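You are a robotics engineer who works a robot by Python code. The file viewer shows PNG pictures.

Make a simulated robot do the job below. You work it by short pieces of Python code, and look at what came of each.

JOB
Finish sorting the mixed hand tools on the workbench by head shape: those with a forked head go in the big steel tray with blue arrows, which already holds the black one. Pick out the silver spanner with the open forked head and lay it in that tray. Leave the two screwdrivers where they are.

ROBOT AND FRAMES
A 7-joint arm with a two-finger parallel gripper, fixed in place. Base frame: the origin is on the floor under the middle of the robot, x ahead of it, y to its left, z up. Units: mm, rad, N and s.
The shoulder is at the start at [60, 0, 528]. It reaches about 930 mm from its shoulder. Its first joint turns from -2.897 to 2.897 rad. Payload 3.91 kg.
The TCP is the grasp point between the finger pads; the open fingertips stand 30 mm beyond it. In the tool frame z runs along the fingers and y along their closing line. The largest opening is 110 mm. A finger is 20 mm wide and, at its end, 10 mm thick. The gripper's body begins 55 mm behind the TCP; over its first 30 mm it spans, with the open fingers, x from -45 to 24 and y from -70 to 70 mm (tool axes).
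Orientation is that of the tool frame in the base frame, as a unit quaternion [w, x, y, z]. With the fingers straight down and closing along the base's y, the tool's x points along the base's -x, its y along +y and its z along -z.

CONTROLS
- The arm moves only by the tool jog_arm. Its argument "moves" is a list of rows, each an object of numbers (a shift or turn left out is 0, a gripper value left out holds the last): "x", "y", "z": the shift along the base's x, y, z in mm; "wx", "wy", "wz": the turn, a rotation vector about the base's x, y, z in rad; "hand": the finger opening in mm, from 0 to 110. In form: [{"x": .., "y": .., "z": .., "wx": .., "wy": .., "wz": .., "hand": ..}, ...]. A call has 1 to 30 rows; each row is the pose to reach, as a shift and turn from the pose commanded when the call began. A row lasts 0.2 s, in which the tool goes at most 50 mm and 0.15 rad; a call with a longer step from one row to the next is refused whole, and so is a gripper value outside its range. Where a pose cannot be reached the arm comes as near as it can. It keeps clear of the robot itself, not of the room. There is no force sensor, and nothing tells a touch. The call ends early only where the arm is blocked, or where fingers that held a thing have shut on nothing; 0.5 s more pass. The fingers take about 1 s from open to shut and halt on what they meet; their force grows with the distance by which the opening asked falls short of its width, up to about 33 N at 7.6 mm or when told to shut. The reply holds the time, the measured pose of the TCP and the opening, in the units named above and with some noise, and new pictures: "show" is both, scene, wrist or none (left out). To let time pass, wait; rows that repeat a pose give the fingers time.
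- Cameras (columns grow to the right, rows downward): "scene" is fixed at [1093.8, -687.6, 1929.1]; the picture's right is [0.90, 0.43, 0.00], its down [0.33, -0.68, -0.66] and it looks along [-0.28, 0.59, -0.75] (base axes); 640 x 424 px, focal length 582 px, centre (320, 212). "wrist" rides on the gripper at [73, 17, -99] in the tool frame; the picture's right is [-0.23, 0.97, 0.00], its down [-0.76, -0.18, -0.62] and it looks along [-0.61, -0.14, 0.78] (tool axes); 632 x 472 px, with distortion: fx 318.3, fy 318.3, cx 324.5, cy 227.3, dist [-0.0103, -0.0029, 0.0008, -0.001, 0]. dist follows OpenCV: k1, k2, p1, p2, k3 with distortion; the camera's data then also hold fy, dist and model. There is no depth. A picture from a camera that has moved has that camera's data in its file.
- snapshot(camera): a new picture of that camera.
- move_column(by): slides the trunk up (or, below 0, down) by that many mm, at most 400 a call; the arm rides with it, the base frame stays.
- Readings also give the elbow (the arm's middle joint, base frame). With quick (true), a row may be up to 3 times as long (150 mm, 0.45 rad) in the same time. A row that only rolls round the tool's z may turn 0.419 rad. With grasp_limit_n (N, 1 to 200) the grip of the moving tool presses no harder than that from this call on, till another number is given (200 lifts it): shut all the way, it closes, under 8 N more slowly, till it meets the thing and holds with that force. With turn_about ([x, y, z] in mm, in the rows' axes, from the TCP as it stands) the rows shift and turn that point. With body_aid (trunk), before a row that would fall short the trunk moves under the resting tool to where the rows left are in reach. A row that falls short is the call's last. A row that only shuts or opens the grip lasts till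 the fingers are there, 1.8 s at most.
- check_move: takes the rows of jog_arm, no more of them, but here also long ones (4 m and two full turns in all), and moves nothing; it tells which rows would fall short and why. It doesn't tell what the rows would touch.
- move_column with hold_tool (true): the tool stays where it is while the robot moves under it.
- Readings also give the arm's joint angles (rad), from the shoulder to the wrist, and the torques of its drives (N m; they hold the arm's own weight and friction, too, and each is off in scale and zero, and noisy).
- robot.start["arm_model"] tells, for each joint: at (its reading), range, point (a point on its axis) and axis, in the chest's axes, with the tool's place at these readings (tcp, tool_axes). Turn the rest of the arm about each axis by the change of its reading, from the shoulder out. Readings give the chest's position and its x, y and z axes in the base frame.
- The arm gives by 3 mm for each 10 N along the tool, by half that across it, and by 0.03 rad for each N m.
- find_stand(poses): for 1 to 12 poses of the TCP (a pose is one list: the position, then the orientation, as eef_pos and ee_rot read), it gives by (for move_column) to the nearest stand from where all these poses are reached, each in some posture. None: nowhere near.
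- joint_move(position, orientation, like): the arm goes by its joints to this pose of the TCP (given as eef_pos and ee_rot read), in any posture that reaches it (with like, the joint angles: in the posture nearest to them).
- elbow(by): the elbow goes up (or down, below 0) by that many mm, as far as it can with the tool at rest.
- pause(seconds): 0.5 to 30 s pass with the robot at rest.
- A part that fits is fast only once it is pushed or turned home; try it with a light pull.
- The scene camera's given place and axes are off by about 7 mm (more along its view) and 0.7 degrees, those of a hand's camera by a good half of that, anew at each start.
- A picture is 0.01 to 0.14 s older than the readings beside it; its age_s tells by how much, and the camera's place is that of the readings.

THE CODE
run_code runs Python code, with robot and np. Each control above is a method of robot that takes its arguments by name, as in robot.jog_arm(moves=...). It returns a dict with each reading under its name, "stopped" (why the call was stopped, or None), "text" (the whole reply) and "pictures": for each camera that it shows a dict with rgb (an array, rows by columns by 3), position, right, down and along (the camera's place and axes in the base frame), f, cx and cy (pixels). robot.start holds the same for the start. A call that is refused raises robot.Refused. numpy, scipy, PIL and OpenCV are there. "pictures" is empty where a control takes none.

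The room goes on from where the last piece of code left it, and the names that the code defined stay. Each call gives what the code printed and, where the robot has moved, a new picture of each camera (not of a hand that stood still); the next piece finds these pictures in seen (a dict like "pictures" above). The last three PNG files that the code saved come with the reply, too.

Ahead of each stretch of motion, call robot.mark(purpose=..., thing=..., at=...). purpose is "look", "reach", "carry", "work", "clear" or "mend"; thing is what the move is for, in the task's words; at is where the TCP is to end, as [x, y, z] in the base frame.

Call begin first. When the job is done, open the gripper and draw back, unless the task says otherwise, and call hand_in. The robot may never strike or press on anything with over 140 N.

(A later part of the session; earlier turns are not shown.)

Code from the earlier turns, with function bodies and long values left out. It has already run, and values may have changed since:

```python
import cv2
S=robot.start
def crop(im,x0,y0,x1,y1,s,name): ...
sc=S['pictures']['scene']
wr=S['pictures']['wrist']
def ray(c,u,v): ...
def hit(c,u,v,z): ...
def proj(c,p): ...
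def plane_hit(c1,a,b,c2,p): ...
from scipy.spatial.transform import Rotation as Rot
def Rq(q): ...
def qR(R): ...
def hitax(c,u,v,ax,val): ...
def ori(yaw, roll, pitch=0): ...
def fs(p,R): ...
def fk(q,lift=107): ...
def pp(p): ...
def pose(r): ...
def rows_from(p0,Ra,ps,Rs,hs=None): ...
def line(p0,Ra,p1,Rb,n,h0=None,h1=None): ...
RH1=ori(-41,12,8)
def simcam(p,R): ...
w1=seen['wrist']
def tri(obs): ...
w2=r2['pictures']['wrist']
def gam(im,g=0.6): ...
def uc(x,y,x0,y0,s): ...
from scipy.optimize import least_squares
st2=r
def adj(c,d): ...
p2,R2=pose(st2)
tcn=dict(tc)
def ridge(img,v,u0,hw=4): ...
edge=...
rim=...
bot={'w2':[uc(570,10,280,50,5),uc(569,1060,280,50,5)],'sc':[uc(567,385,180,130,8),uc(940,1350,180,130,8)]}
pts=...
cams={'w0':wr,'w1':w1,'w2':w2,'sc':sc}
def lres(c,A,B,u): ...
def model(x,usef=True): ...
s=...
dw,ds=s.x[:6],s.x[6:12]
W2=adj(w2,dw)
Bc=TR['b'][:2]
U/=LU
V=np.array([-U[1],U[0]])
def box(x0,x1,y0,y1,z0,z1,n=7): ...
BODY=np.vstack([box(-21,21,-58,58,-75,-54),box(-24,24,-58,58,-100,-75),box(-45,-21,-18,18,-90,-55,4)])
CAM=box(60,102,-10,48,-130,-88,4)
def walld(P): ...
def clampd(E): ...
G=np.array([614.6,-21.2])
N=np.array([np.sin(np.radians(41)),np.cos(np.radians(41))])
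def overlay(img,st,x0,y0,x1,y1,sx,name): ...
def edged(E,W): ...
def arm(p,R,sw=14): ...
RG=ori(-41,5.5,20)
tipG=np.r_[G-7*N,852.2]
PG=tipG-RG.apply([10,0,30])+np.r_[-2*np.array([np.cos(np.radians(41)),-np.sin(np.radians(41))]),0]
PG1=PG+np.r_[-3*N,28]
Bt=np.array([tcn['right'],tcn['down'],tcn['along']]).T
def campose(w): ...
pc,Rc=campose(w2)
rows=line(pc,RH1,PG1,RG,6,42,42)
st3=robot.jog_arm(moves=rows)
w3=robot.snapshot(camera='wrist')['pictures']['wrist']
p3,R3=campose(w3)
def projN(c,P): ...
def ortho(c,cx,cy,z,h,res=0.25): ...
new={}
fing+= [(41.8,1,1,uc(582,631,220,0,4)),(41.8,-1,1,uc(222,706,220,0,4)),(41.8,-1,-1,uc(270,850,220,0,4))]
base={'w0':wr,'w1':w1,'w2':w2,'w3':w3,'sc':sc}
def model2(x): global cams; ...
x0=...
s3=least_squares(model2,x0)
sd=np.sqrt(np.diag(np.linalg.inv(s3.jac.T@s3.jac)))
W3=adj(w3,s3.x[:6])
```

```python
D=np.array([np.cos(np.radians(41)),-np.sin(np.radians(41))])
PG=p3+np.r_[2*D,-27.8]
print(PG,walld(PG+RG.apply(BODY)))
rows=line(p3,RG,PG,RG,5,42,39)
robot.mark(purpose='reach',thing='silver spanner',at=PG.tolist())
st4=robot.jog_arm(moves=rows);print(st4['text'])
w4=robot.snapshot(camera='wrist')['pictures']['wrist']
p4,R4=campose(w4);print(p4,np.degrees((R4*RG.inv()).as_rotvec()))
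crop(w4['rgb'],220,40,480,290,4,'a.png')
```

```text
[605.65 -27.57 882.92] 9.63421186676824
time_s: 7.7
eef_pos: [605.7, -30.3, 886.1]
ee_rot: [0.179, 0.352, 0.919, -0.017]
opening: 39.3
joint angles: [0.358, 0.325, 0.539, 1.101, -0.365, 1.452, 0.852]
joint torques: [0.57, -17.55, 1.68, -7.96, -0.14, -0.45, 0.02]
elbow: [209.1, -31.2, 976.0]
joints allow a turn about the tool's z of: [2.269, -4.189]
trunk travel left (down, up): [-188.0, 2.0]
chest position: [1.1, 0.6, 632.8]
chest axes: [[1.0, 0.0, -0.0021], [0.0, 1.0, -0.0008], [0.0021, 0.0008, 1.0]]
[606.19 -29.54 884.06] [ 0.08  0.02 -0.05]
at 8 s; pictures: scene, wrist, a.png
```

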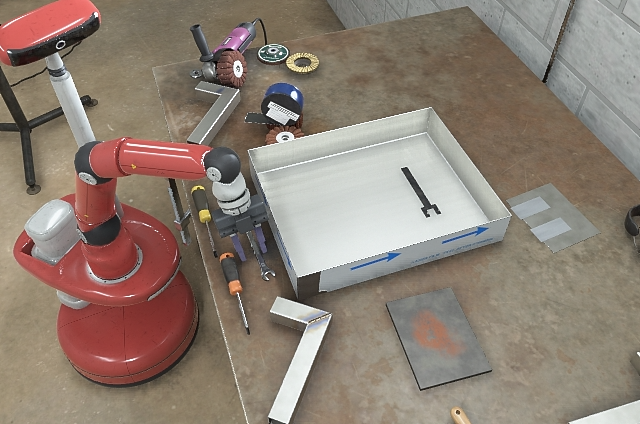

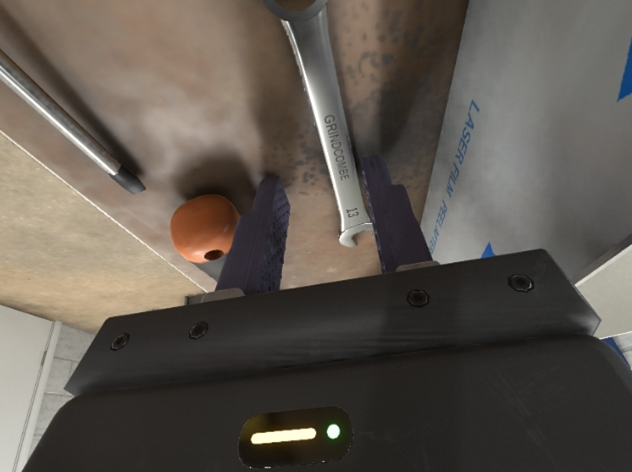

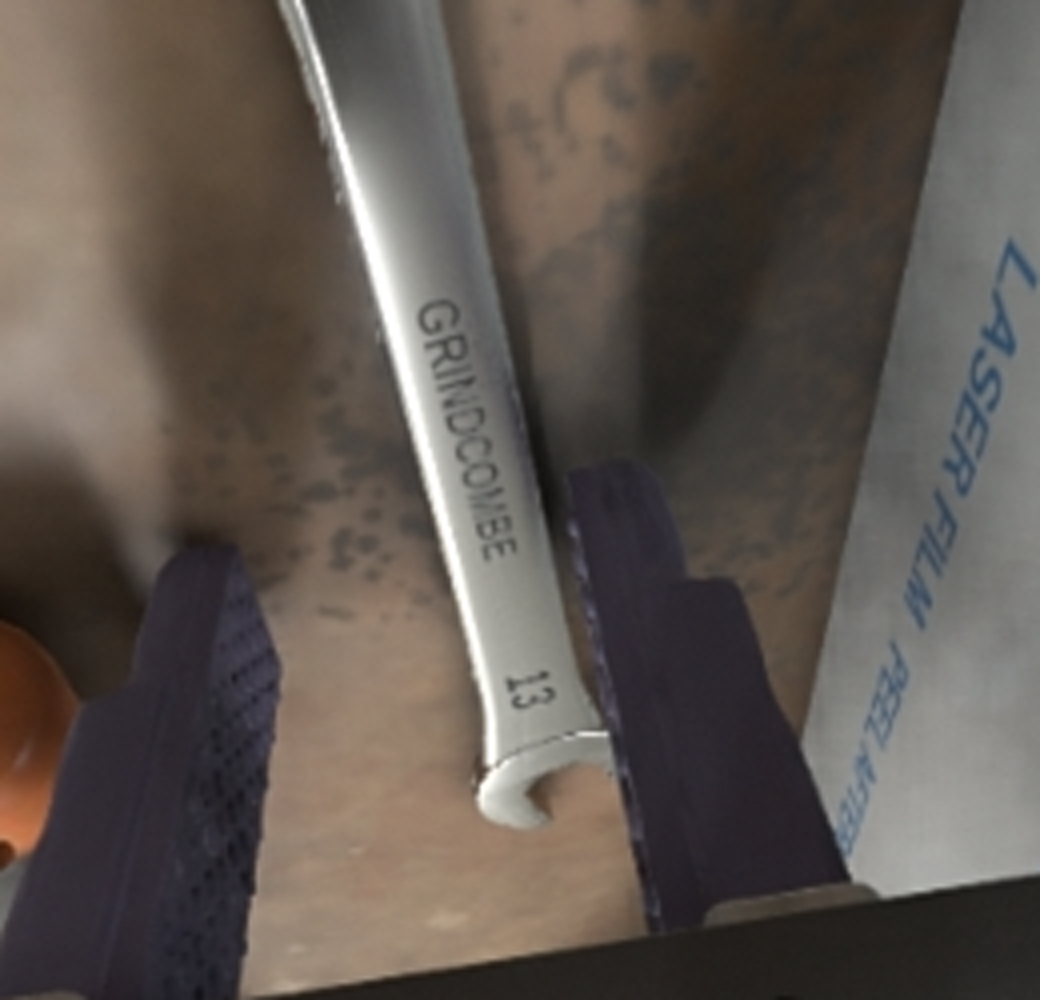

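```python
dw=s3.x[:6];W4=adj(w4,dw)
XX=dict(zip(pts,s3.x[26:-18].reshape(-1,3)))
for nm,X in XX.items():
    if nm.startswith('t_') or nm in 'GE3':
        X=hit(W3,*pts[nm]['w3'],X[2]);h=6 if nm.startswith('t_') else 3
        A=ortho(W3,*X,h);B=ortho(W4,*X,h+4)
        m=cv2.matchTemplate(B,A,cv2.TM_CCOEFF_NORMED);j,k=np.unravel_index(m.argmax(),m.shape)
        dlt=np.array([k*.25-4,j*.25-4,0]);print(nm,m.max(),dlt)
        if m.max()>.7: pts[nm]['w4']=tuple(proj(W4,X+dlt))
pts['hole']['w4']=(213.8,254.7);pts['ytip']['w4']=(116.5,171)
bot['w4']=[uc(962,5,220,40,4),uc(803,750,220,40,4)]
edge['w4']=[ridge(w4['rgb'],v,u,6) for u,v in ((15,142),(100,206),(190,275))]
base['w4']=w4
def model3(x):
    global cams
    n=x[-24:].reshape(4,6);cams=dict(base)
    for k,d in zip(('w0','w1','w2','w3'),n): cams[k]=adj(base[k],d)
    return np.r_[model(x[:-24]),(n/[.8,.8,.8,.12,.12,.12]).ravel()]
s4=least_squares(model3,np.r_[s3.x,np.zeros(6)]);sd=np.sqrt(np.diag(np.linalg.inv(s4.jac.T@s4.jac)))
print('cost',s4.cost,len(s4.fun));print('dw',s4.x[:6]);print('fw,dl,zt,e0,e1,zr,r0,r1,b0,b1',s4.x[12:22],sd[12:22])
for nm,X in zip(pts,s4.x[26:-24].reshape(-1,3)): print(nm,X)
print([p4+R4.apply([10,y,30]) for y in (-30,-16,0,6.5,19.5)])
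```

```text
t_0 0.6718971 [ 1.5  -0.75  0.  ]
t_1 0.94018215 [ 1.75 -0.75  0.  ]
t_2 0.9609627 [ 1.75 -0.25  0.  ]
t_4 0.81777453 [ 2.   -0.25  0.  ]
t_5 0.98433363 [ 2.   -1.25  0.  ]
G 0.95248723 [ 1.5  -0.75  0.  ]
E 0.7963987 [ 1.  -2.5  0. ]
3 0.9038823 [ 2. -1.  0.]
cost 31.262077758851554 188
dw [ -0.21  -0.01 -12.22   0.08   0.24  -0.02]
fw,dl,zt,e0,e1,zr,r0,r1,b0,b1 [  10.01    1.34  849.79   26.42 -173.86  936.63  167.91  -32.1   165.27
  -33.4 ] [0.15 0.28 0.82 1.1  1.19 1.5  2.13 1.67 1.56 0.79]
ring [556.89  31.43 857.47]
hole [576.43 -76.76 880.6 ]
ytip [531.08 -64.45 856.64]
throat [667.38 -62.37 853.4 ]
corner [760.97 -93.83 850.08]
t_0 [587.75 -32.6  849.79]
t_1 [608.28 -40.78 849.8 ]
t_2 [596.93  24.79 849.8 ]
t_4 [608.75  23.46 849.81]
t_5 [ 688.46 -120.43  849.8 ]
G [593.29  -1.1  856.78]
E [620.02 -24.68 857.82]
3 [648.39 -48.83 855.49]
[array([589.21, -50.3 , 849.7 ]), array([598.36, -39.79, 851.05]), array([608.82, -27.78, 852.6 ]), array([613.07, -22.9 , 853.23]), array([621.57, -13.15, 854.48])]
at 8 s; pictures: none, as the robot has not moved
```

```python
robot.mark(purpose='reach',thing='silver spanner',at=(p4+[0,0,-1.6]).tolist())
st5=robot.jog_arm(moves=[dict(z=-1.4,hand=36),dict(z=-1.6,hand=24),dict(z=-1.6,hand=0)]);print(st5['text'])
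w5=robot.snapshot(camera='wrist')['pictures']['wrist']
p5,R5=campose(w5);print(p5,np.degrees((R5*RG.inv()).as_rotvec()))
crop(w5['rgb'],220,0,480,270,4,'a.png')
```

```text
time_s: 8.8
eef_pos: [604.6, -29.6, 882.6]
ee_rot: [0.177, 0.352, 0.919, -0.019]
opening: 12.6
joint angles: [0.354, 0.326, 0.538, 1.101, -0.368, 1.454, 0.853]
joint torques: [-0.07, -17.48, 1.84, -8.54, -0.29, -0.35, 0.11]
elbow: [207.4, -33.1, 975.2]
joints allow a turn about the tool's z of: [2.269, -4.189]
trunk travel left (down, up): [-188.0, 2.0]
chest position: [1.2, 0.6, 632.8]
chest axes: [[1.0, 0.0, -0.0022], [0.0, 1.0, -0.0008], [0.0022, 0.0008, 1.0]]
[605.45 -30.37 883.06] [-0.    0.19 -0.08]
at 9 s; pictures: scene, wrist, a.png
```

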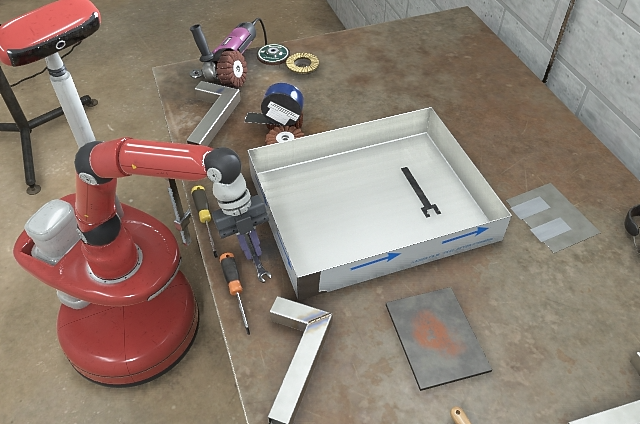

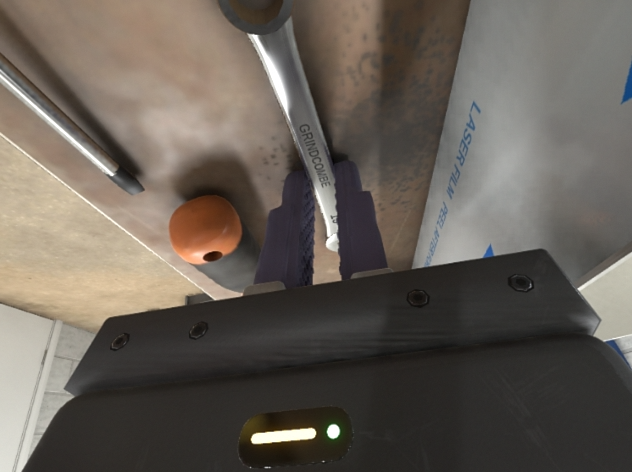

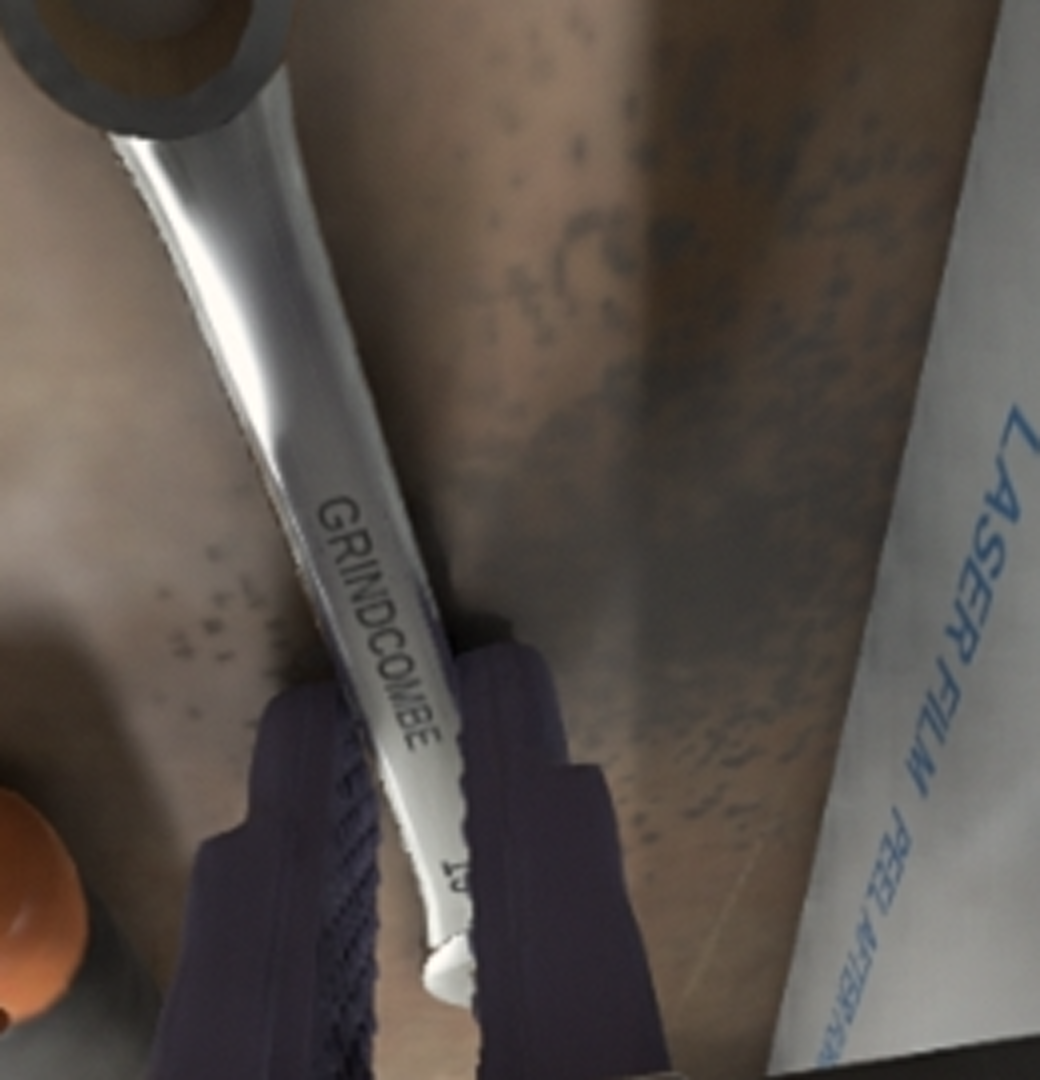

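```python
from scipy.interpolate import PchipInterpolator
def uv(p): return (p[:2]-Bc)@U,(p[:2]-Bc)@V
c5=p5+RG.apply([10,0,30])
SPw=np.array([np.r_[c5[:2]+a*D+b*N,z] for a,b in ((-88,0),(-77,11),(-77,-11),(-40,6),(0,6),(0,-6),(40,7),(70,15),(70,-14),(82,11),(82,-8)) for z in (850,857)])
SP=RG.inv().apply(SPw-p5)
def FING(o): return np.array([[x,sy*(o/2+t),z] for x in (-10,10) for sy in (-1,1) for t,z in ((0,30),(10,30),(16,5))])
def spline(way,n,ease=True):
    way=np.array(way,float);t=np.r_[0,np.cumsum(np.linalg.norm(np.diff(way[:,:3],axis=0),axis=1))];f=PchipInterpolator(t/t[-1],way)
    k=np.arange(1,n+1)/n;s_=0.75*(1-np.cos(np.pi*k))/2+0.25*k
    Wp=f(s_);return [np.r_[Bc+w[0]*U+w[1]*V,w[2]] for w in Wp],[ori(*w[3:]) for w in Wp]
def report(ps,Rs,o=13):
    for p,R in zip(ps,Rs):
        print(p.round(),'body %.0f cam %.0f sp %.0f fing %.0f low sp %.1f f %.1f'%(walld(p+R.apply(BODY)),walld(p+R.apply(CAM)),walld(p+R.apply(SP)),walld(p+R.apply(FING(o))),(p+R.apply(SP))[:,2].min(),(p+R.apply(FING(o)))[:,2].min()),np.array(arm(p,R)))
u5,v5=uv(p5);print(u5,v5)
A=[[u5,v5,p5[2],-41,5.5,20],[u5-8,v5-1,925,-41,11,20],[205,-48,995,-38,28,20]]
psA,RsA=spline(A,7);report(psA,RsA)
B=[A[-1],[185,10,1002,-35,33,20],[160,95,965,-31,31,20],[147,130,912,-28,23,20]]
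psB,RsB=spline(B,9);report(psB,RsB)
report([np.r_[Bc+146*U+132*V,887]],[ori(-28,21,20)])
print(robot.check_move(moves=rows_from(p5,RG,psA+psB,RsA+RsB))['text'])
```

```text
246.32173607567742 -64.26538517584616
[604. -30. 892.] body 15 cam 32 sp 39 fing 40 low sp 858.8 f 858.8 [655.87   1.56 168.16 185.73]
[602. -28. 909.] body 29 cam 43 sp 39 fing 40 low sp 875.4 f 875.3 [661.97   1.58 169.24 193.52]
[598. -24. 931.] body 53 cam 63 sp 37 fing 41 low sp 896.5 f 896.2 [668.23   1.59 171.84 203.54]
[594. -16. 953.] body 78 cam 86 sp 31 fing 36 low sp 918.6 f 918.2 [673.16   1.59 175.54 209.45]
[591.  -5. 973.] body 100 cam 107 sp 24 fing 32 low sp 938.4 f 937.7 [675.84   1.57 179.87 213.32]
[589.   5. 988.] body 114 cam 122 sp 30 fing 37 low sp 952.8 f 952.0 [676.39   1.54 184.03 216.89]
[588.  10. 995.] body 120 cam 129 sp 35 fing 42 low sp 960.3 f 959.3 [676.1    1.52 186.58 219.06]
[593.  21. 998.] body 118 cam 128 sp 34 fing 40 low sp 963.3 f 962.3 [678.28   1.51 182.79 215.69]
[ 602.   39. 1001.] body 110 cam 122 sp 30 fing 32 low sp 966.5 f 965.4 [681.32   1.49 175.83 209.4 ]
[ 615.   64. 1002.] body 97 cam 111 sp 33 fing 32 low sp 967.6 f 966.5 [687.28   1.48 162.2  196.91]
[630.  93. 996.] body 75 cam 97 sp 41 fing 47 low sp 961.8 f 960.7 [695.63   1.49 139.89 175.92]
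[647. 122. 981.] body 51 cam 80 sp 61 fing 61 low sp 946.1 f 945.0 [700.11   1.49 118.01 154.62]
[660. 146. 962.] body 38 cam 70 sp 70 fing 80 low sp 927.9 f 926.8 [701.88   1.48 101.08 137.83]
[667. 162. 942.] body 38 cam 59 sp 65 fing 96 low sp 907.0 f 906.1 [703.1    1.49  85.91 122.61]
[672. 172. 923.] body 39 cam 45 sp 62 fing 105 low sp 888.1 f 887.3 [703.61   1.5   74.21 110.7 ]
[674. 177. 912.] body 40 cam 38 sp 60 fing 109 low sp 877.2 f 876.5 [703.46   1.51  68.44 104.86]
[675. 179. 887.] body 34 cam 22 sp 59 fing 111 low sp 852.2 f 851.6 [693.41   1.45  74.52 111.3 ]
every row is in reach
at 9 s; pictures: scene, wrist
```

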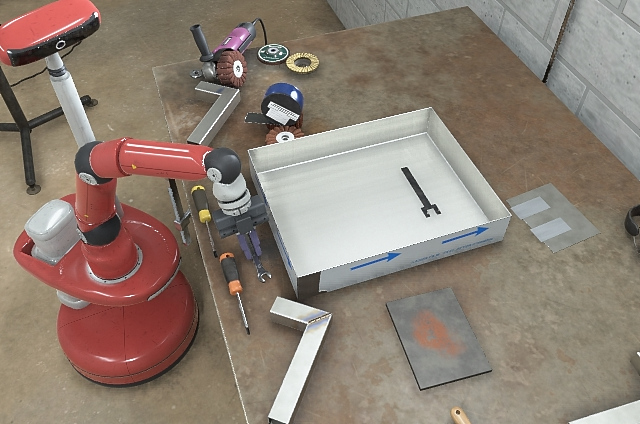

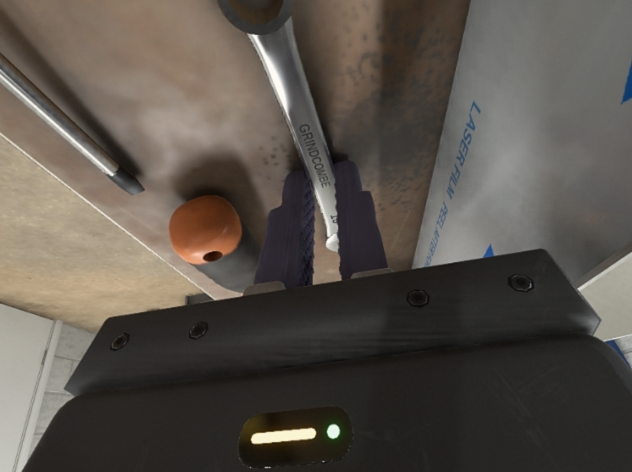

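```python
robot.mark(purpose='carry',thing='silver spanner',at=[662,164,887])
st6=robot.jog_arm(moves=rows_from(p5,RG,psA,RsA));print(st6['text'])
w6=robot.snapshot(camera='wrist')['pictures']['wrist']
p6,R6=campose(w6);print(p6,psA[-1])
def swivel(st):
    P,T,X=fk(st['joint angles'],105.5);a=P[5]-P[1];a/=np.linalg.norm(a)
    up=np.array([0,0,1])-a*a[2];up/=np.linalg.norm(up);rt=np.cross(a,up);e=P[3]-P[1]
    return np.degrees(np.arctan2(e@rt,e@up)),clampd(P[3])
print([swivel(s_) for s_ in (S,st2,st3,st5,st6)])
```

```text
time_s: 10.6
eef_pos: [588.7, 11.0, 992.8]
ee_rot: [0.239, 0.353, 0.89, 0.162]
opening: 0.0
joint angles: [0.489, 0.25, 0.665, 0.941, -0.094, 1.417, 0.857]
joint torques: [0.45, -14.86, 1.49, -7.34, 0.17, -0.71, 0.03]
elbow: [176.2, -33.9, 986.3]
joints allow a turn about the tool's z of: [2.269, -4.189]
trunk travel left (down, up): [-188.0, 2.0]
chest position: [1.0, 0.6, 633.0]
chest axes: [[1.0, 0.0, -0.0019], [0.0, 1.0, -0.0008], [0.0019, 0.0008, 1.0]]
stopped in row 7: the held thing left the tool; the commanded pose is now the measured one
[587.77  10.07 992.98] [587.99  10.46 995.  ]
[(np.float64(5.038907772779981), np.float64(227.93360768859236)), (np.float64(16.892454408735503), np.float64(169.06524293247193)), (np.float64(14.647788860070781), np.float64(160.57783688405797)), (np.float64(12.945087509950914), np.float64(167.35507435017422)), (np.float64(14.341990495388883), np.float64(187.35109012813587))]
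at 11 s; pictures: scene, wrist
```

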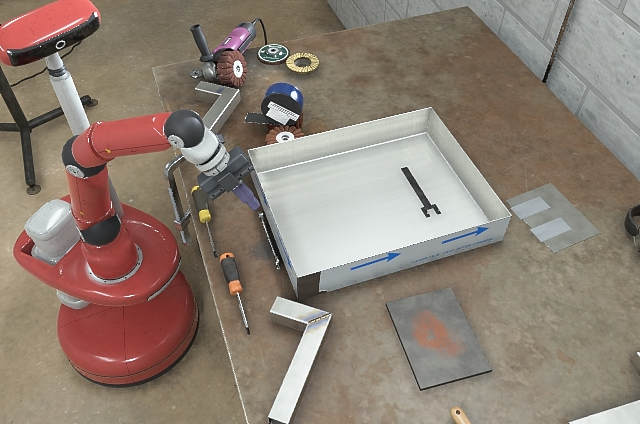

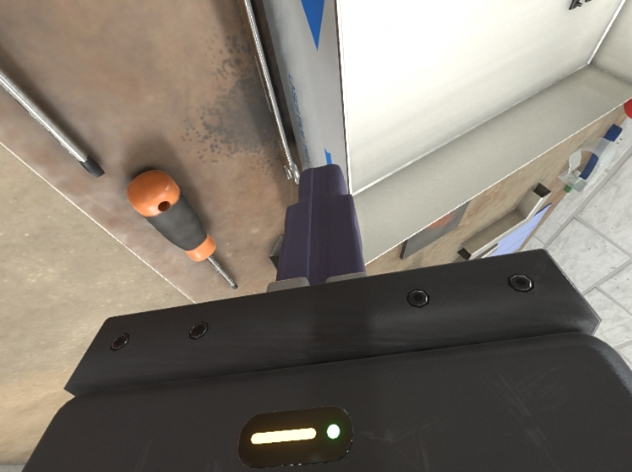

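```python
s6=robot.snapshot(camera='scene')['pictures']['scene']
w6b=robot.snapshot(camera='wrist')['pictures']['wrist']
crop(s6['rgb'],220,180,320,305,9,'a.png')
crop(gam(w6b['rgb'],.8),200,0,380,210,6,'b.png')
crop(gam(w6['rgb'],.8),200,0,380,210,6,'c.png')
```

```text
at 11 s; pictures: a.png, b.png, c.png
```

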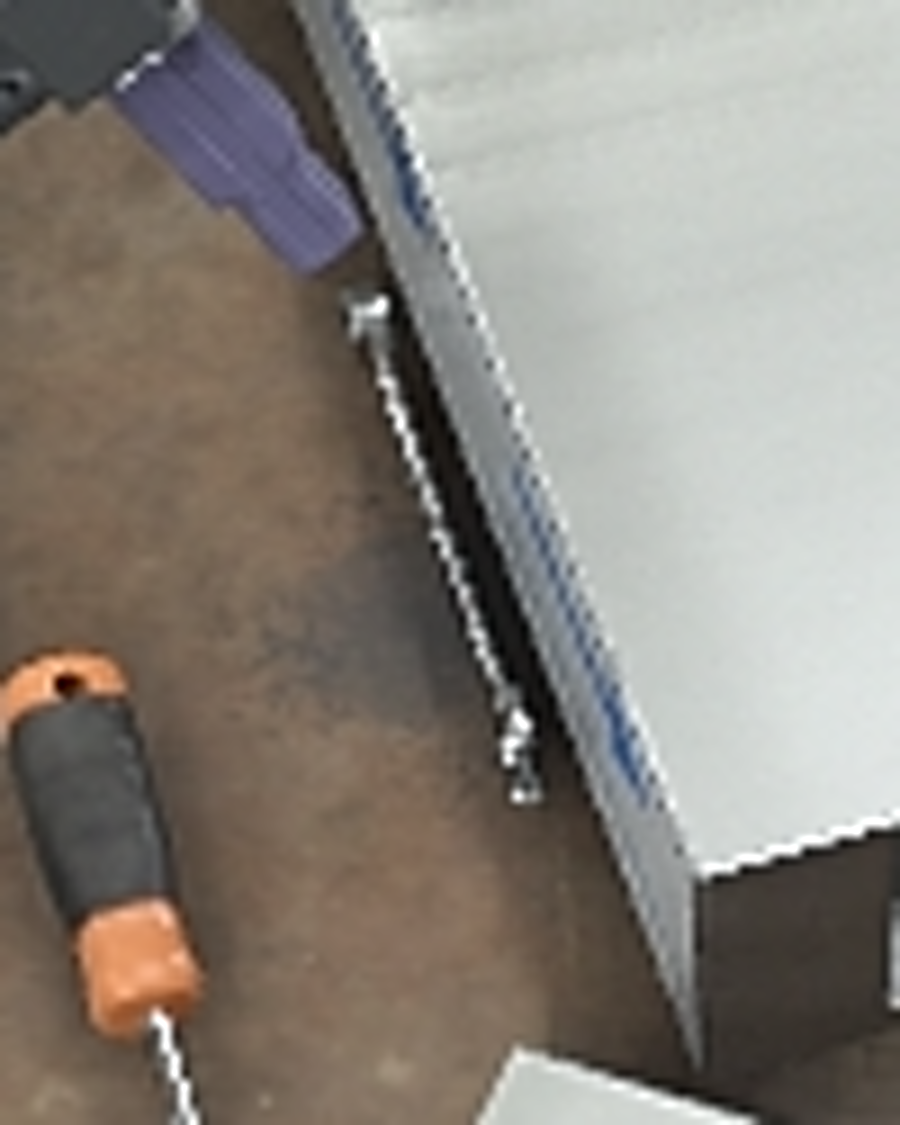

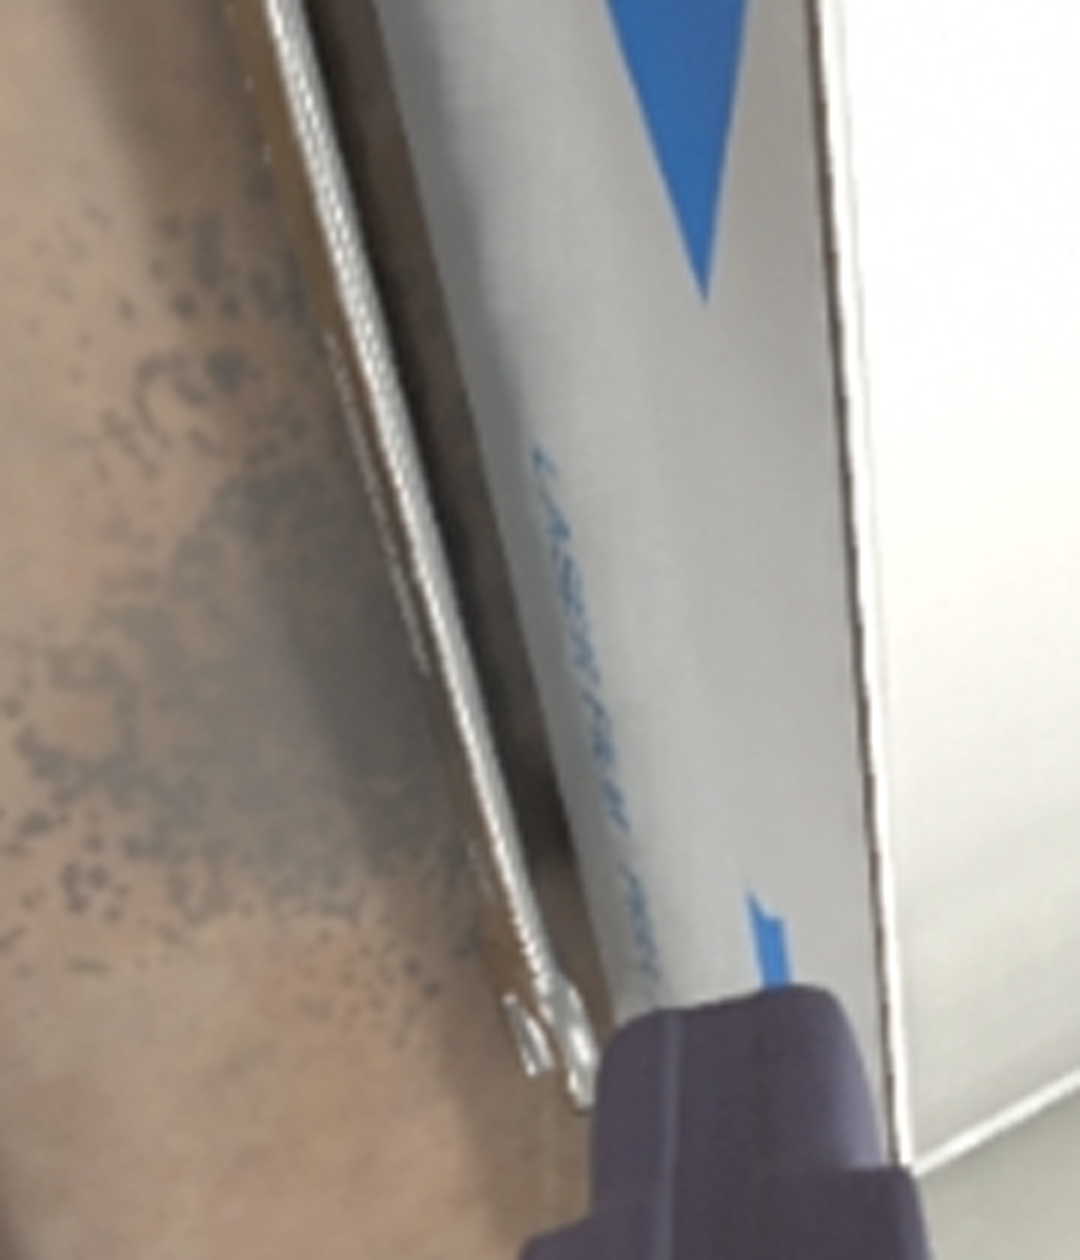

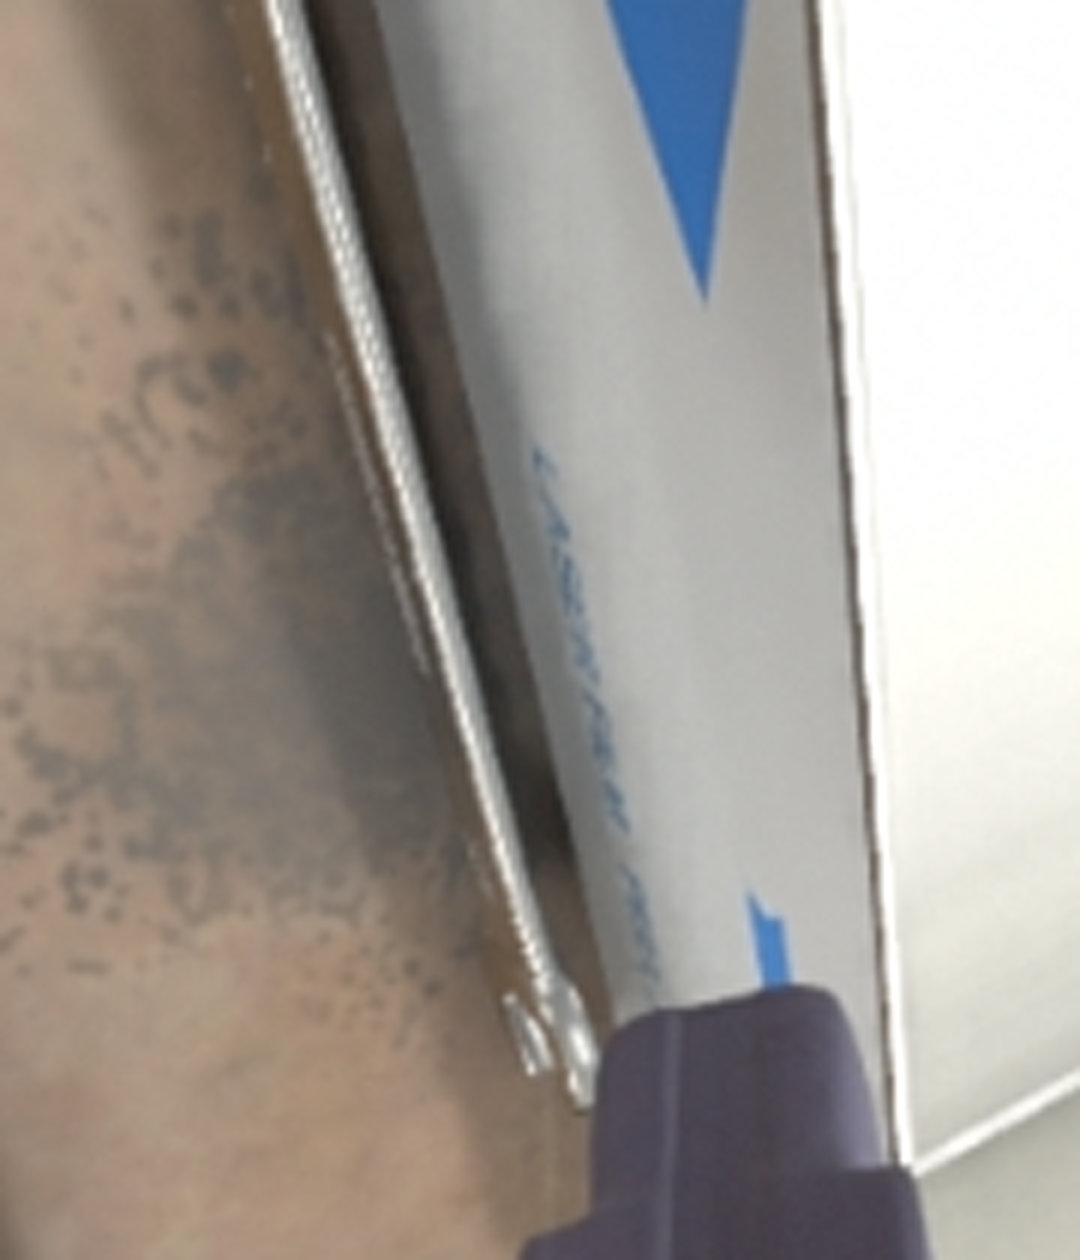

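```python
dw,ds=s4.x[:6],s4.x[6:12];W6=adj(w6b,dw);SC=adj(sc,ds)
def uvz(p): return np.r_[uv(p),p[2]]
for u in ((378,5),(612,1020)): print('wall foot',uvz(hit(W6,*uc(*u,200,0,6),850)))
for u in ((818,5),(897,1160)): print('rim',uvz(hit(W6,*uc(*u,200,0,6),936)))
for u in ((285,5),(338,220),(402,480),(465,710),(532,950)):
    print('top',[uvz(hit(W6,*uc(*u,200,0,6),z)) for z in (866,870)],uvz(plane_hit(SC,uc(385,380,220,180,9),uc(498,680,220,180,9),W6,uc(*u,200,0,6))))
for u in ((226,5),(285,280),(440,790)): print('bottom',[uvz(hit(W6,*uc(*u,200,0,6),z)) for z in (855,857)])
for u in ((330,340),(425,670)): print('text',[uvz(hit(W6,*uc(*u,200,0,6),z)) for z in (861,863)])
print('jaw up',uvz(hit(W6,*uc(585,1105,200,0,6),875)),'jaw low',uvz(hit(W6,*uc(538,1072,200,0,6),858)))
print('scene ring',uvz(hit(SC,*uc(367,318,220,180,9),866)),'fork',uvz(hit(SC,*uc(516,740,220,180,9),876)),uvz(hit(SC,*uc(524,795,220,180,9),857)))
for u in ((385,380),(498,680)): print('scene top',uvz(hit(SC,*uc(*u,220,180,9),868)))
for u in ((400,285),(698,1068)): print('scene foot',uvz(hit(SC,*uc(*u,220,180,9),850)))
dif=np.abs(s6['rgb'].astype(int)-sc['rgb']).sum(2).clip(0,255).astype(np.uint8)
crop(dif,0,0,640,424,2,'a.png')
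crop(gam(s6['rgb'],.7),245,200,295,280,14,'b.png')
```

```text
wall foot [172.26  -1.85 850.  ]
wall foot [319.45  -1.89 850.  ]
rim [150.47  -0.94 936.  ]
rim [274.34  -0.62 936.  ]
top [array([164.04, -16.52, 866.  ]), array([162.67, -17.77, 870.  ])] [166.4  -14.37 859.13]
top [array([183.09, -16.94, 866.  ]), array([181.34, -18.18, 870.  ])] [188.17 -13.34 854.41]
top [array([210.9 , -17.57, 866.  ]), array([208.59, -18.79, 870.  ])] [221.84 -11.73 847.02]
top [array([241.81, -17.44, 866.  ]), array([238.89, -18.67, 870.  ])] [257.07 -11.   845.11]
top [array([282.89, -17.08, 866.  ]), array([279.15, -18.32, 870.  ])] [303.4  -10.28 844.06]
bottom [array([166.19, -18.86, 855.  ]), array([165.52, -19.43, 857.  ])]
bottom [array([191.6 , -21.01, 855.  ]), array([190.69, -21.56, 857.  ])]
bottom [array([259.75, -20.44, 855.  ]), array([258.19, -21.  , 857.  ])]
text [array([196.2 , -19.75, 861.  ]), array([195.22, -20.33, 863.  ])]
text [array([237.74, -19.59, 861.  ]), array([236.35, -20.17, 863.  ])]
jaw up [307.2  -18.11 875.  ] jaw low [314.08 -18.87 858.  ]
scene ring [155.13 -14.29 866.  ] fork [308.28 -16.56 876.  ] [311.6  -16.39 857.  ]
scene top [179.17 -15.68 868.  ]
scene top [283.26 -14.46 868.  ]
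scene foot [132.89  -0.21 850.  ]
scene foot [397.37   2.11 850.  ]
at 11 s; pictures: a.png, b.png
```

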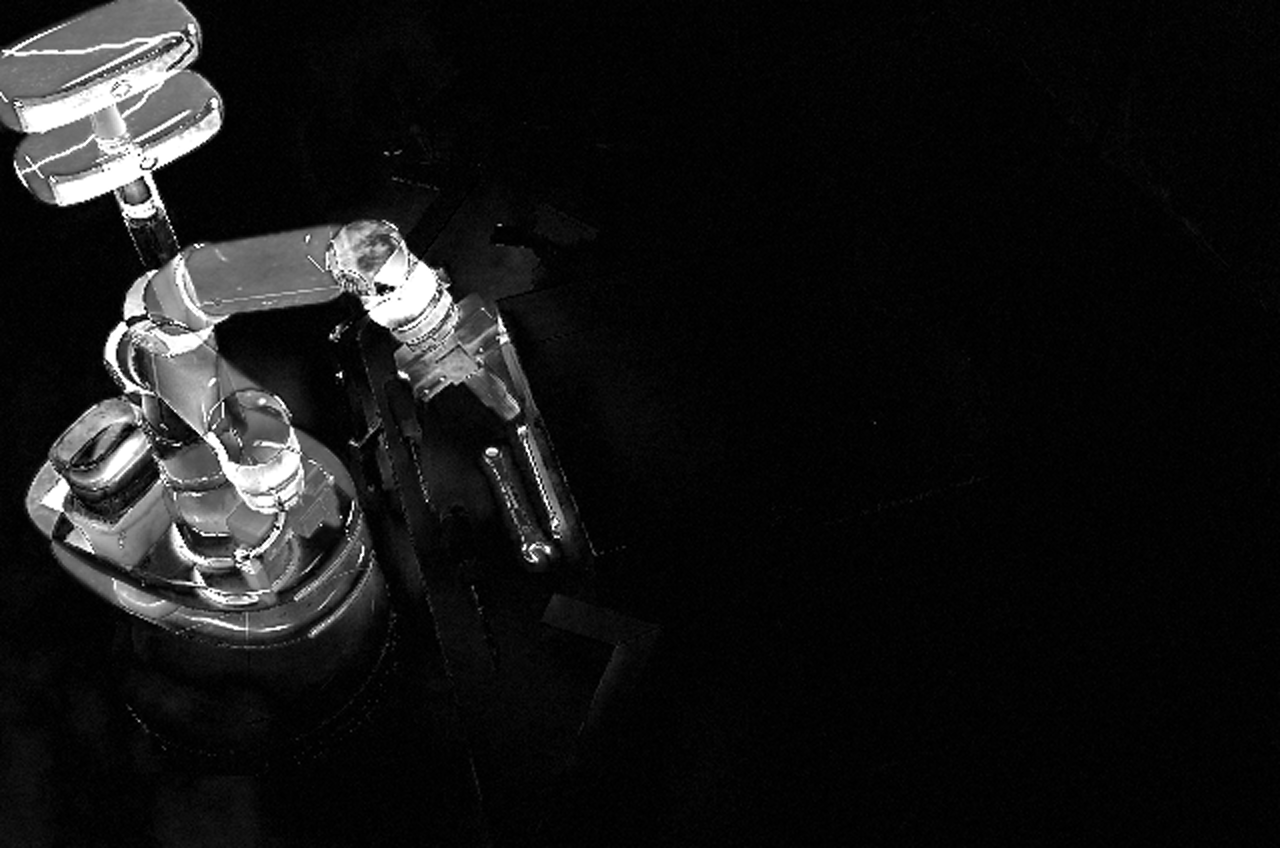

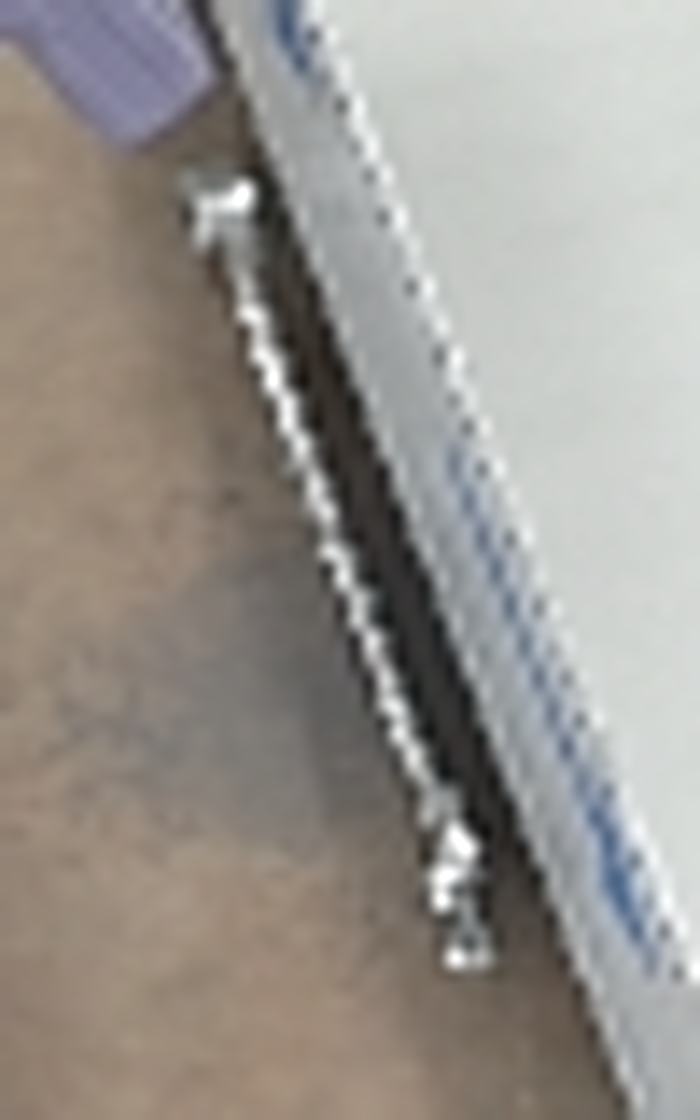

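```python
def W_(u,v,z): return np.r_[Bc+u*U+v*V,z]
def FING(o): return np.array([[x,sy*(o/2+t),z] for x in (-10,10) for sy in (-1,1) for t,z in ((1.3,30),(10.7,30),(14.5,8),(17,-15),(20,-35),(23,-42))])
yawW=np.degrees(np.arctan2(U[1],U[0]));print(yawW)
RG2=ori(yawW,18,12)
PG2=W_(221,-19.5,856)-RG2.apply([10,0,30])
PG2a=W_(221,-23,881)-RG2.apply([10,0,30])
report([PG2a,PG2],[RG2,RG2],13)
u6,v6=uv(p6)
psC,RsC=spline([[u6,v6,p6[2],-38,28,20],[*uv(PG2a),PG2a[2],yawW,18,12]],6);report(psC,RsC)
for ro in (30,35,40,45,50):
    best=[]
    for yaw in range(-75,-10,10):
      R=ori(yaw,ro,12);Bp=R.apply(np.vstack([BODY,CAM,[[44*np.cos(a),44*np.sin(a),z] for a in np.arange(0,6.28,.4) for z in range(-220,-99,15)]]));dv=np.array([np.cos(np.radians(yaw)),np.sin(np.radians(yaw))])
      for u in range(120,260,10):
        for v in range(100,240,5):
          p=W_(u,v,861)-R.apply([10,0,30])
          Q=p+Bp;low=Q[Q[:,2]<940]
          if len(low) and min(((low[:,:2]-Bc)@V).min(),((low[:,:2]-Bc)@U).min())<0: continue
          c=walld(Q)
          if c<16: continue
          d,j6,cl,eg=arm(p,R)
          best.append((round(cl),round(eg),round(d),yaw,u,v,round(c),round(Q[:,2].min()),p.round().tolist()));break
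    best.sort(reverse=True);print(ro,best[0],[b for b in best if b[3]==-45][0])
```

```text
-45.37318991356964
[613.   7. 911.] body 34 cam 51 sp 4 fing 5 low sp 866.9 f 875.7 [669.45   1.57 161.95 188.51]
[615.  10. 886.] body 10 cam 26 sp 0 fing 2 low sp 841.9 f 850.7 [653.98   1.49 167.89 182.26]
[590.  10. 985.] body 111 cam 121 sp 25 fing 33 low sp 949.8 f 949.4 [673.49   1.52 186.04 218.65]
[594.   9. 971.] body 96 cam 107 sp 10 fing 19 low sp 933.5 f 934.8 [672.01   1.53 182.05 215.26]
[600.   9. 952.] body 77 cam 90 sp 6 fing 11 low sp 912.6 f 916.1 [670.59   1.54 176.35 210.2 ]
[606.   8. 933.] body 58 cam 72 sp 5 fing 8 low sp 891.8 f 897.5 [669.73   1.55 170.05 202.04]
[610.   8. 918.] body 42 cam 58 sp 4 fing 6 low sp 875.5 f 883.1 [669.46   1.57 164.77 193.21]
[613.   7. 911.] body 34 cam 51 sp 4 fing 5 low sp 866.9 f 875.7 [669.45   1.57 161.95 188.51]
30 (112, 141, 670, -35, 120, 135, 16, 901, [652.0, 185.0, 888.0]) (111, 140, 669, -45, 130, 135, 16, 901, [657.0, 179.0, 888.0])
35 (122, 144, 660, -35, 120, 145, 18, 893, [658.0, 190.0, 887.0]) (119, 142, 662, -45, 140, 145, 19, 893, [669.0, 177.0, 887.0])
40 (134, 147, 646, -35, 120, 150, 18, 885, [661.0, 191.0, 885.0]) (132, 146, 647, -45, 140, 150, 18, 885, [671.0, 179.0, 885.0])
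45 (141, 146, 630, -55, 150, 155, 16, 876, [678.0, 177.0, 883.0]) (140, 144, 635, -45, 140, 160, 17, 876, [677.0, 185.0, 883.0])
50 (137, 138, 625, -65, 170, 165, 17, 868, [695.0, 172.0, 881.0]) (132, 135, 633, -45, 140, 185, 17, 868, [694.0, 201.0, 881.0])
at 11 s; pictures: none, as the robot has not moved
```

```python
robot.mark(purpose='mend',thing='silver spanner',at=PG2.tolist())
st7=robot.jog_arm(moves=rows_from(p6,R6,psC,RsC,[14]*6));print(st7['text'])
w7=robot.snapshot(camera='wrist')['pictures']['wrist']
p7,R7=campose(w7);print(p7,PG2a,np.degrees((R7*RG2.inv()).as_rotvec()))
crop(gam(w7['rgb'],.8),220,0,440,270,5,'a.png')
```

```text
time_s: 12.5
eef_pos: [613.1, 7.4, 910.6]
ee_rot: [0.154, 0.396, 0.899, 0.103]
opening: 13.9
joint angles: [0.387, 0.36, 0.607, 0.988, -0.194, 1.473, 0.963]
joint torques: [-0.24, -17.26, 2.04, -7.9, 0.04, -0.46, 0.1]
elbow: [214.7, -44.5, 972.5]
joints allow a turn about the tool's z of: [2.094, -4.189]
trunk travel left (down, up): [-188.0, 2.0]
chest position: [1.2, 0.6, 633.0]
chest axes: [[1.0, 0.0, -0.0023], [0.0, 1.0, -0.0007], [0.0023, 0.0007, 1.0]]
[613.65   6.62 909.27] [612.6    7.29 910.89] [ 0.19  0.03 -0.33]
at 12 s; pictures: scene, wrist, a.png
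```

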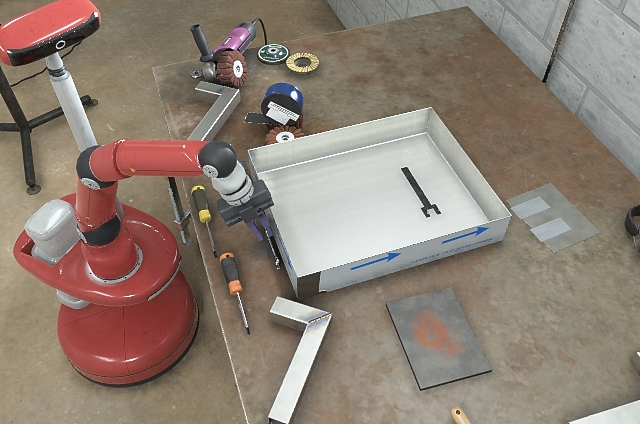

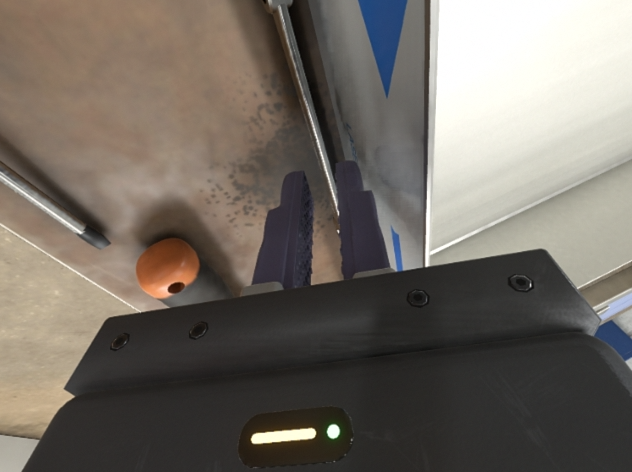

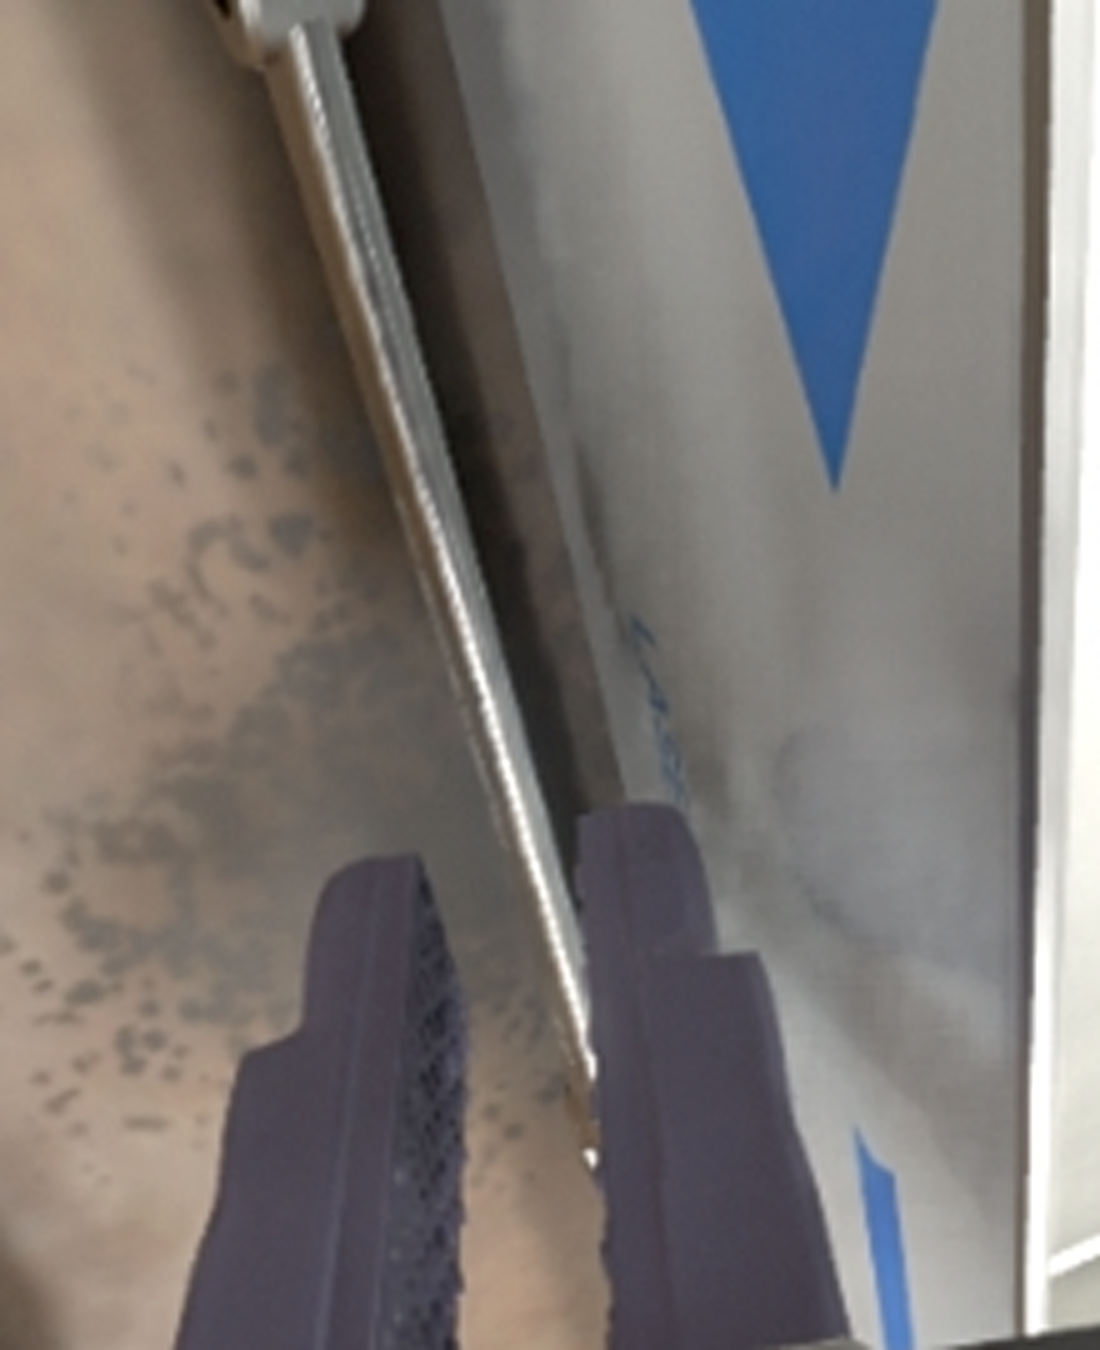

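```python
W7=adj(w7,dw);c=lambda *u:uc(*u,220,0,5)
print('cam',uvz(W7['position']))
for u in ((441,5),(625,795)): print('wall foot',uvz(hit(W7,*c(*u),850)))
for u in ((1026,5),(1020,1300)): print('rim',uvz(hit(W7,*c(*u),935)))
for a,b in (((292,50),(343,42)),((415,500),(459,490)),((500,800),(543,790)),((545,945),(580,930))): print('top',uvz(hit(W7,*c(*a),866)),uvz(hit(W7,*c(*b),867)))
print('ring',uvz(hit(W7,*c(245,25),869)),uvz(hit(W7,*c(365,10),869)))
for y in (8.3,17.6,-8.3,-17.6,0):
    X=p7+R7.apply([10,y,30]);u=proj(W7,X);print(y,uvz(X),(u[0]-220+.5)*5,(u[1]+.5)*5)
XX=dict(zip(pts,s4.x[26:-24].reshape(-1,3)))
W4=adj(w4,dw)
for nm in ('t_1','t_2','t_0'):
    X=XX[nm];A=ortho(W4,*X,6);B=ortho(W7,*X,10);m=cv2.matchTemplate(B,A,cv2.TM_CCOEFF_NORMED);j,k=np.unravel_index(m.argmax(),m.shape);d=np.array([k*.25-4,j*.25-4]);print(nm,m.max(),d@U,d@V)
```

```text
cam [ 124.72  -41.76 1000.09]
wall foot [164.02  -1.64 850.  ]
wall foot [247.96  -1.39 850.  ]
rim [149.11  -0.72 935.  ]
rim [246.38   0.04 935.  ]
top [159.05 -17.54 866.  ] [159.49 -13.94 867.  ]
top [194.48 -18.47 866.  ] [194.68 -14.58 867.  ]
top [228.73 -19.03 866.  ] [228.99 -14.51 867.  ]
top [250.39 -18.94 866.  ] [249.52 -14.7  867.  ]
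ring [155.85 -20.76 869.  ] [157.63 -12.21 869.  ]
8.3 [222.24 -14.76 882.  ] 581.5633849354441 819.7691176591064
17.6 [222.3   -5.92 884.89] 677.3916597525016 800.0150358434419
-8.3 [222.14 -30.54 876.83] 414.34245063774483 854.3165196421207
-17.6 [222.08 -39.38 873.94] 322.7746740308845 873.2750730013868
0 [222.19 -22.65 879.41] 497.3435319662994 837.1566507157197
t_1 0.8266917 -0.7001833345890194 -1.0652433045852958
t_2 0.88449115 -1.0514264097836652 -1.4210920113804848
t_0 0.6458255 -0.7001833345890194 -1.0652433045852958
at 12 s; pictures: none, as the robot has not moved
```

```python
rows=[dict(x=float(a*V[0]),y=float(a*V[1]),z=z) for a,z in ((1.8,-3),(3.1,-7),(3.2,-12),(3.2,-17),(3.2,-21),(3.2,-23))]
robot.mark(purpose='mend',thing='silver spanner',at=(p7+np.r_[3.2*V,-23]).tolist())
st8=robot.jog_arm(moves=rows);print(st8['text'])
w8=robot.snapshot(camera='wrist')['pictures']['wrist']
p8,R8=campose(w8);print(p8,uvz(p8+R8.apply([10,0,30])),np.degrees((R8*R7.inv()).as_rotvec()))
crop(gam(w8['rgb'],.8),220,0,440,270,5,'a.png')
```

```text
time_s: 14.1
eef_pos: [615.3, 9.8, 888.2]
ee_rot: [0.156, 0.395, 0.9, 0.102]
opening: 13.9
joint angles: [0.407, 0.335, 0.604, 1.091, -0.178, 1.391, 0.96]
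joint torques: [0.78, -17.61, 1.85, -7.84, 0.05, -0.48, 0.04]
elbow: [208.3, -39.7, 976.3]
joints allow a turn about the tool's z of: [2.094, -4.363]
trunk travel left (down, up): [-188.0, 2.0]
chest position: [1.2, 0.7, 633.0]
chest axes: [[1.0, 0.0, -0.0022], [0.0, 1.0, -0.0009], [0.0022, 0.0009, 1.0]]
[614.7    9.86 887.15] [220.65 -19.68 857.27] [-0.14 -0.03  0.2 ]
at 14 s; pictures: scene, wrist, a.png
```

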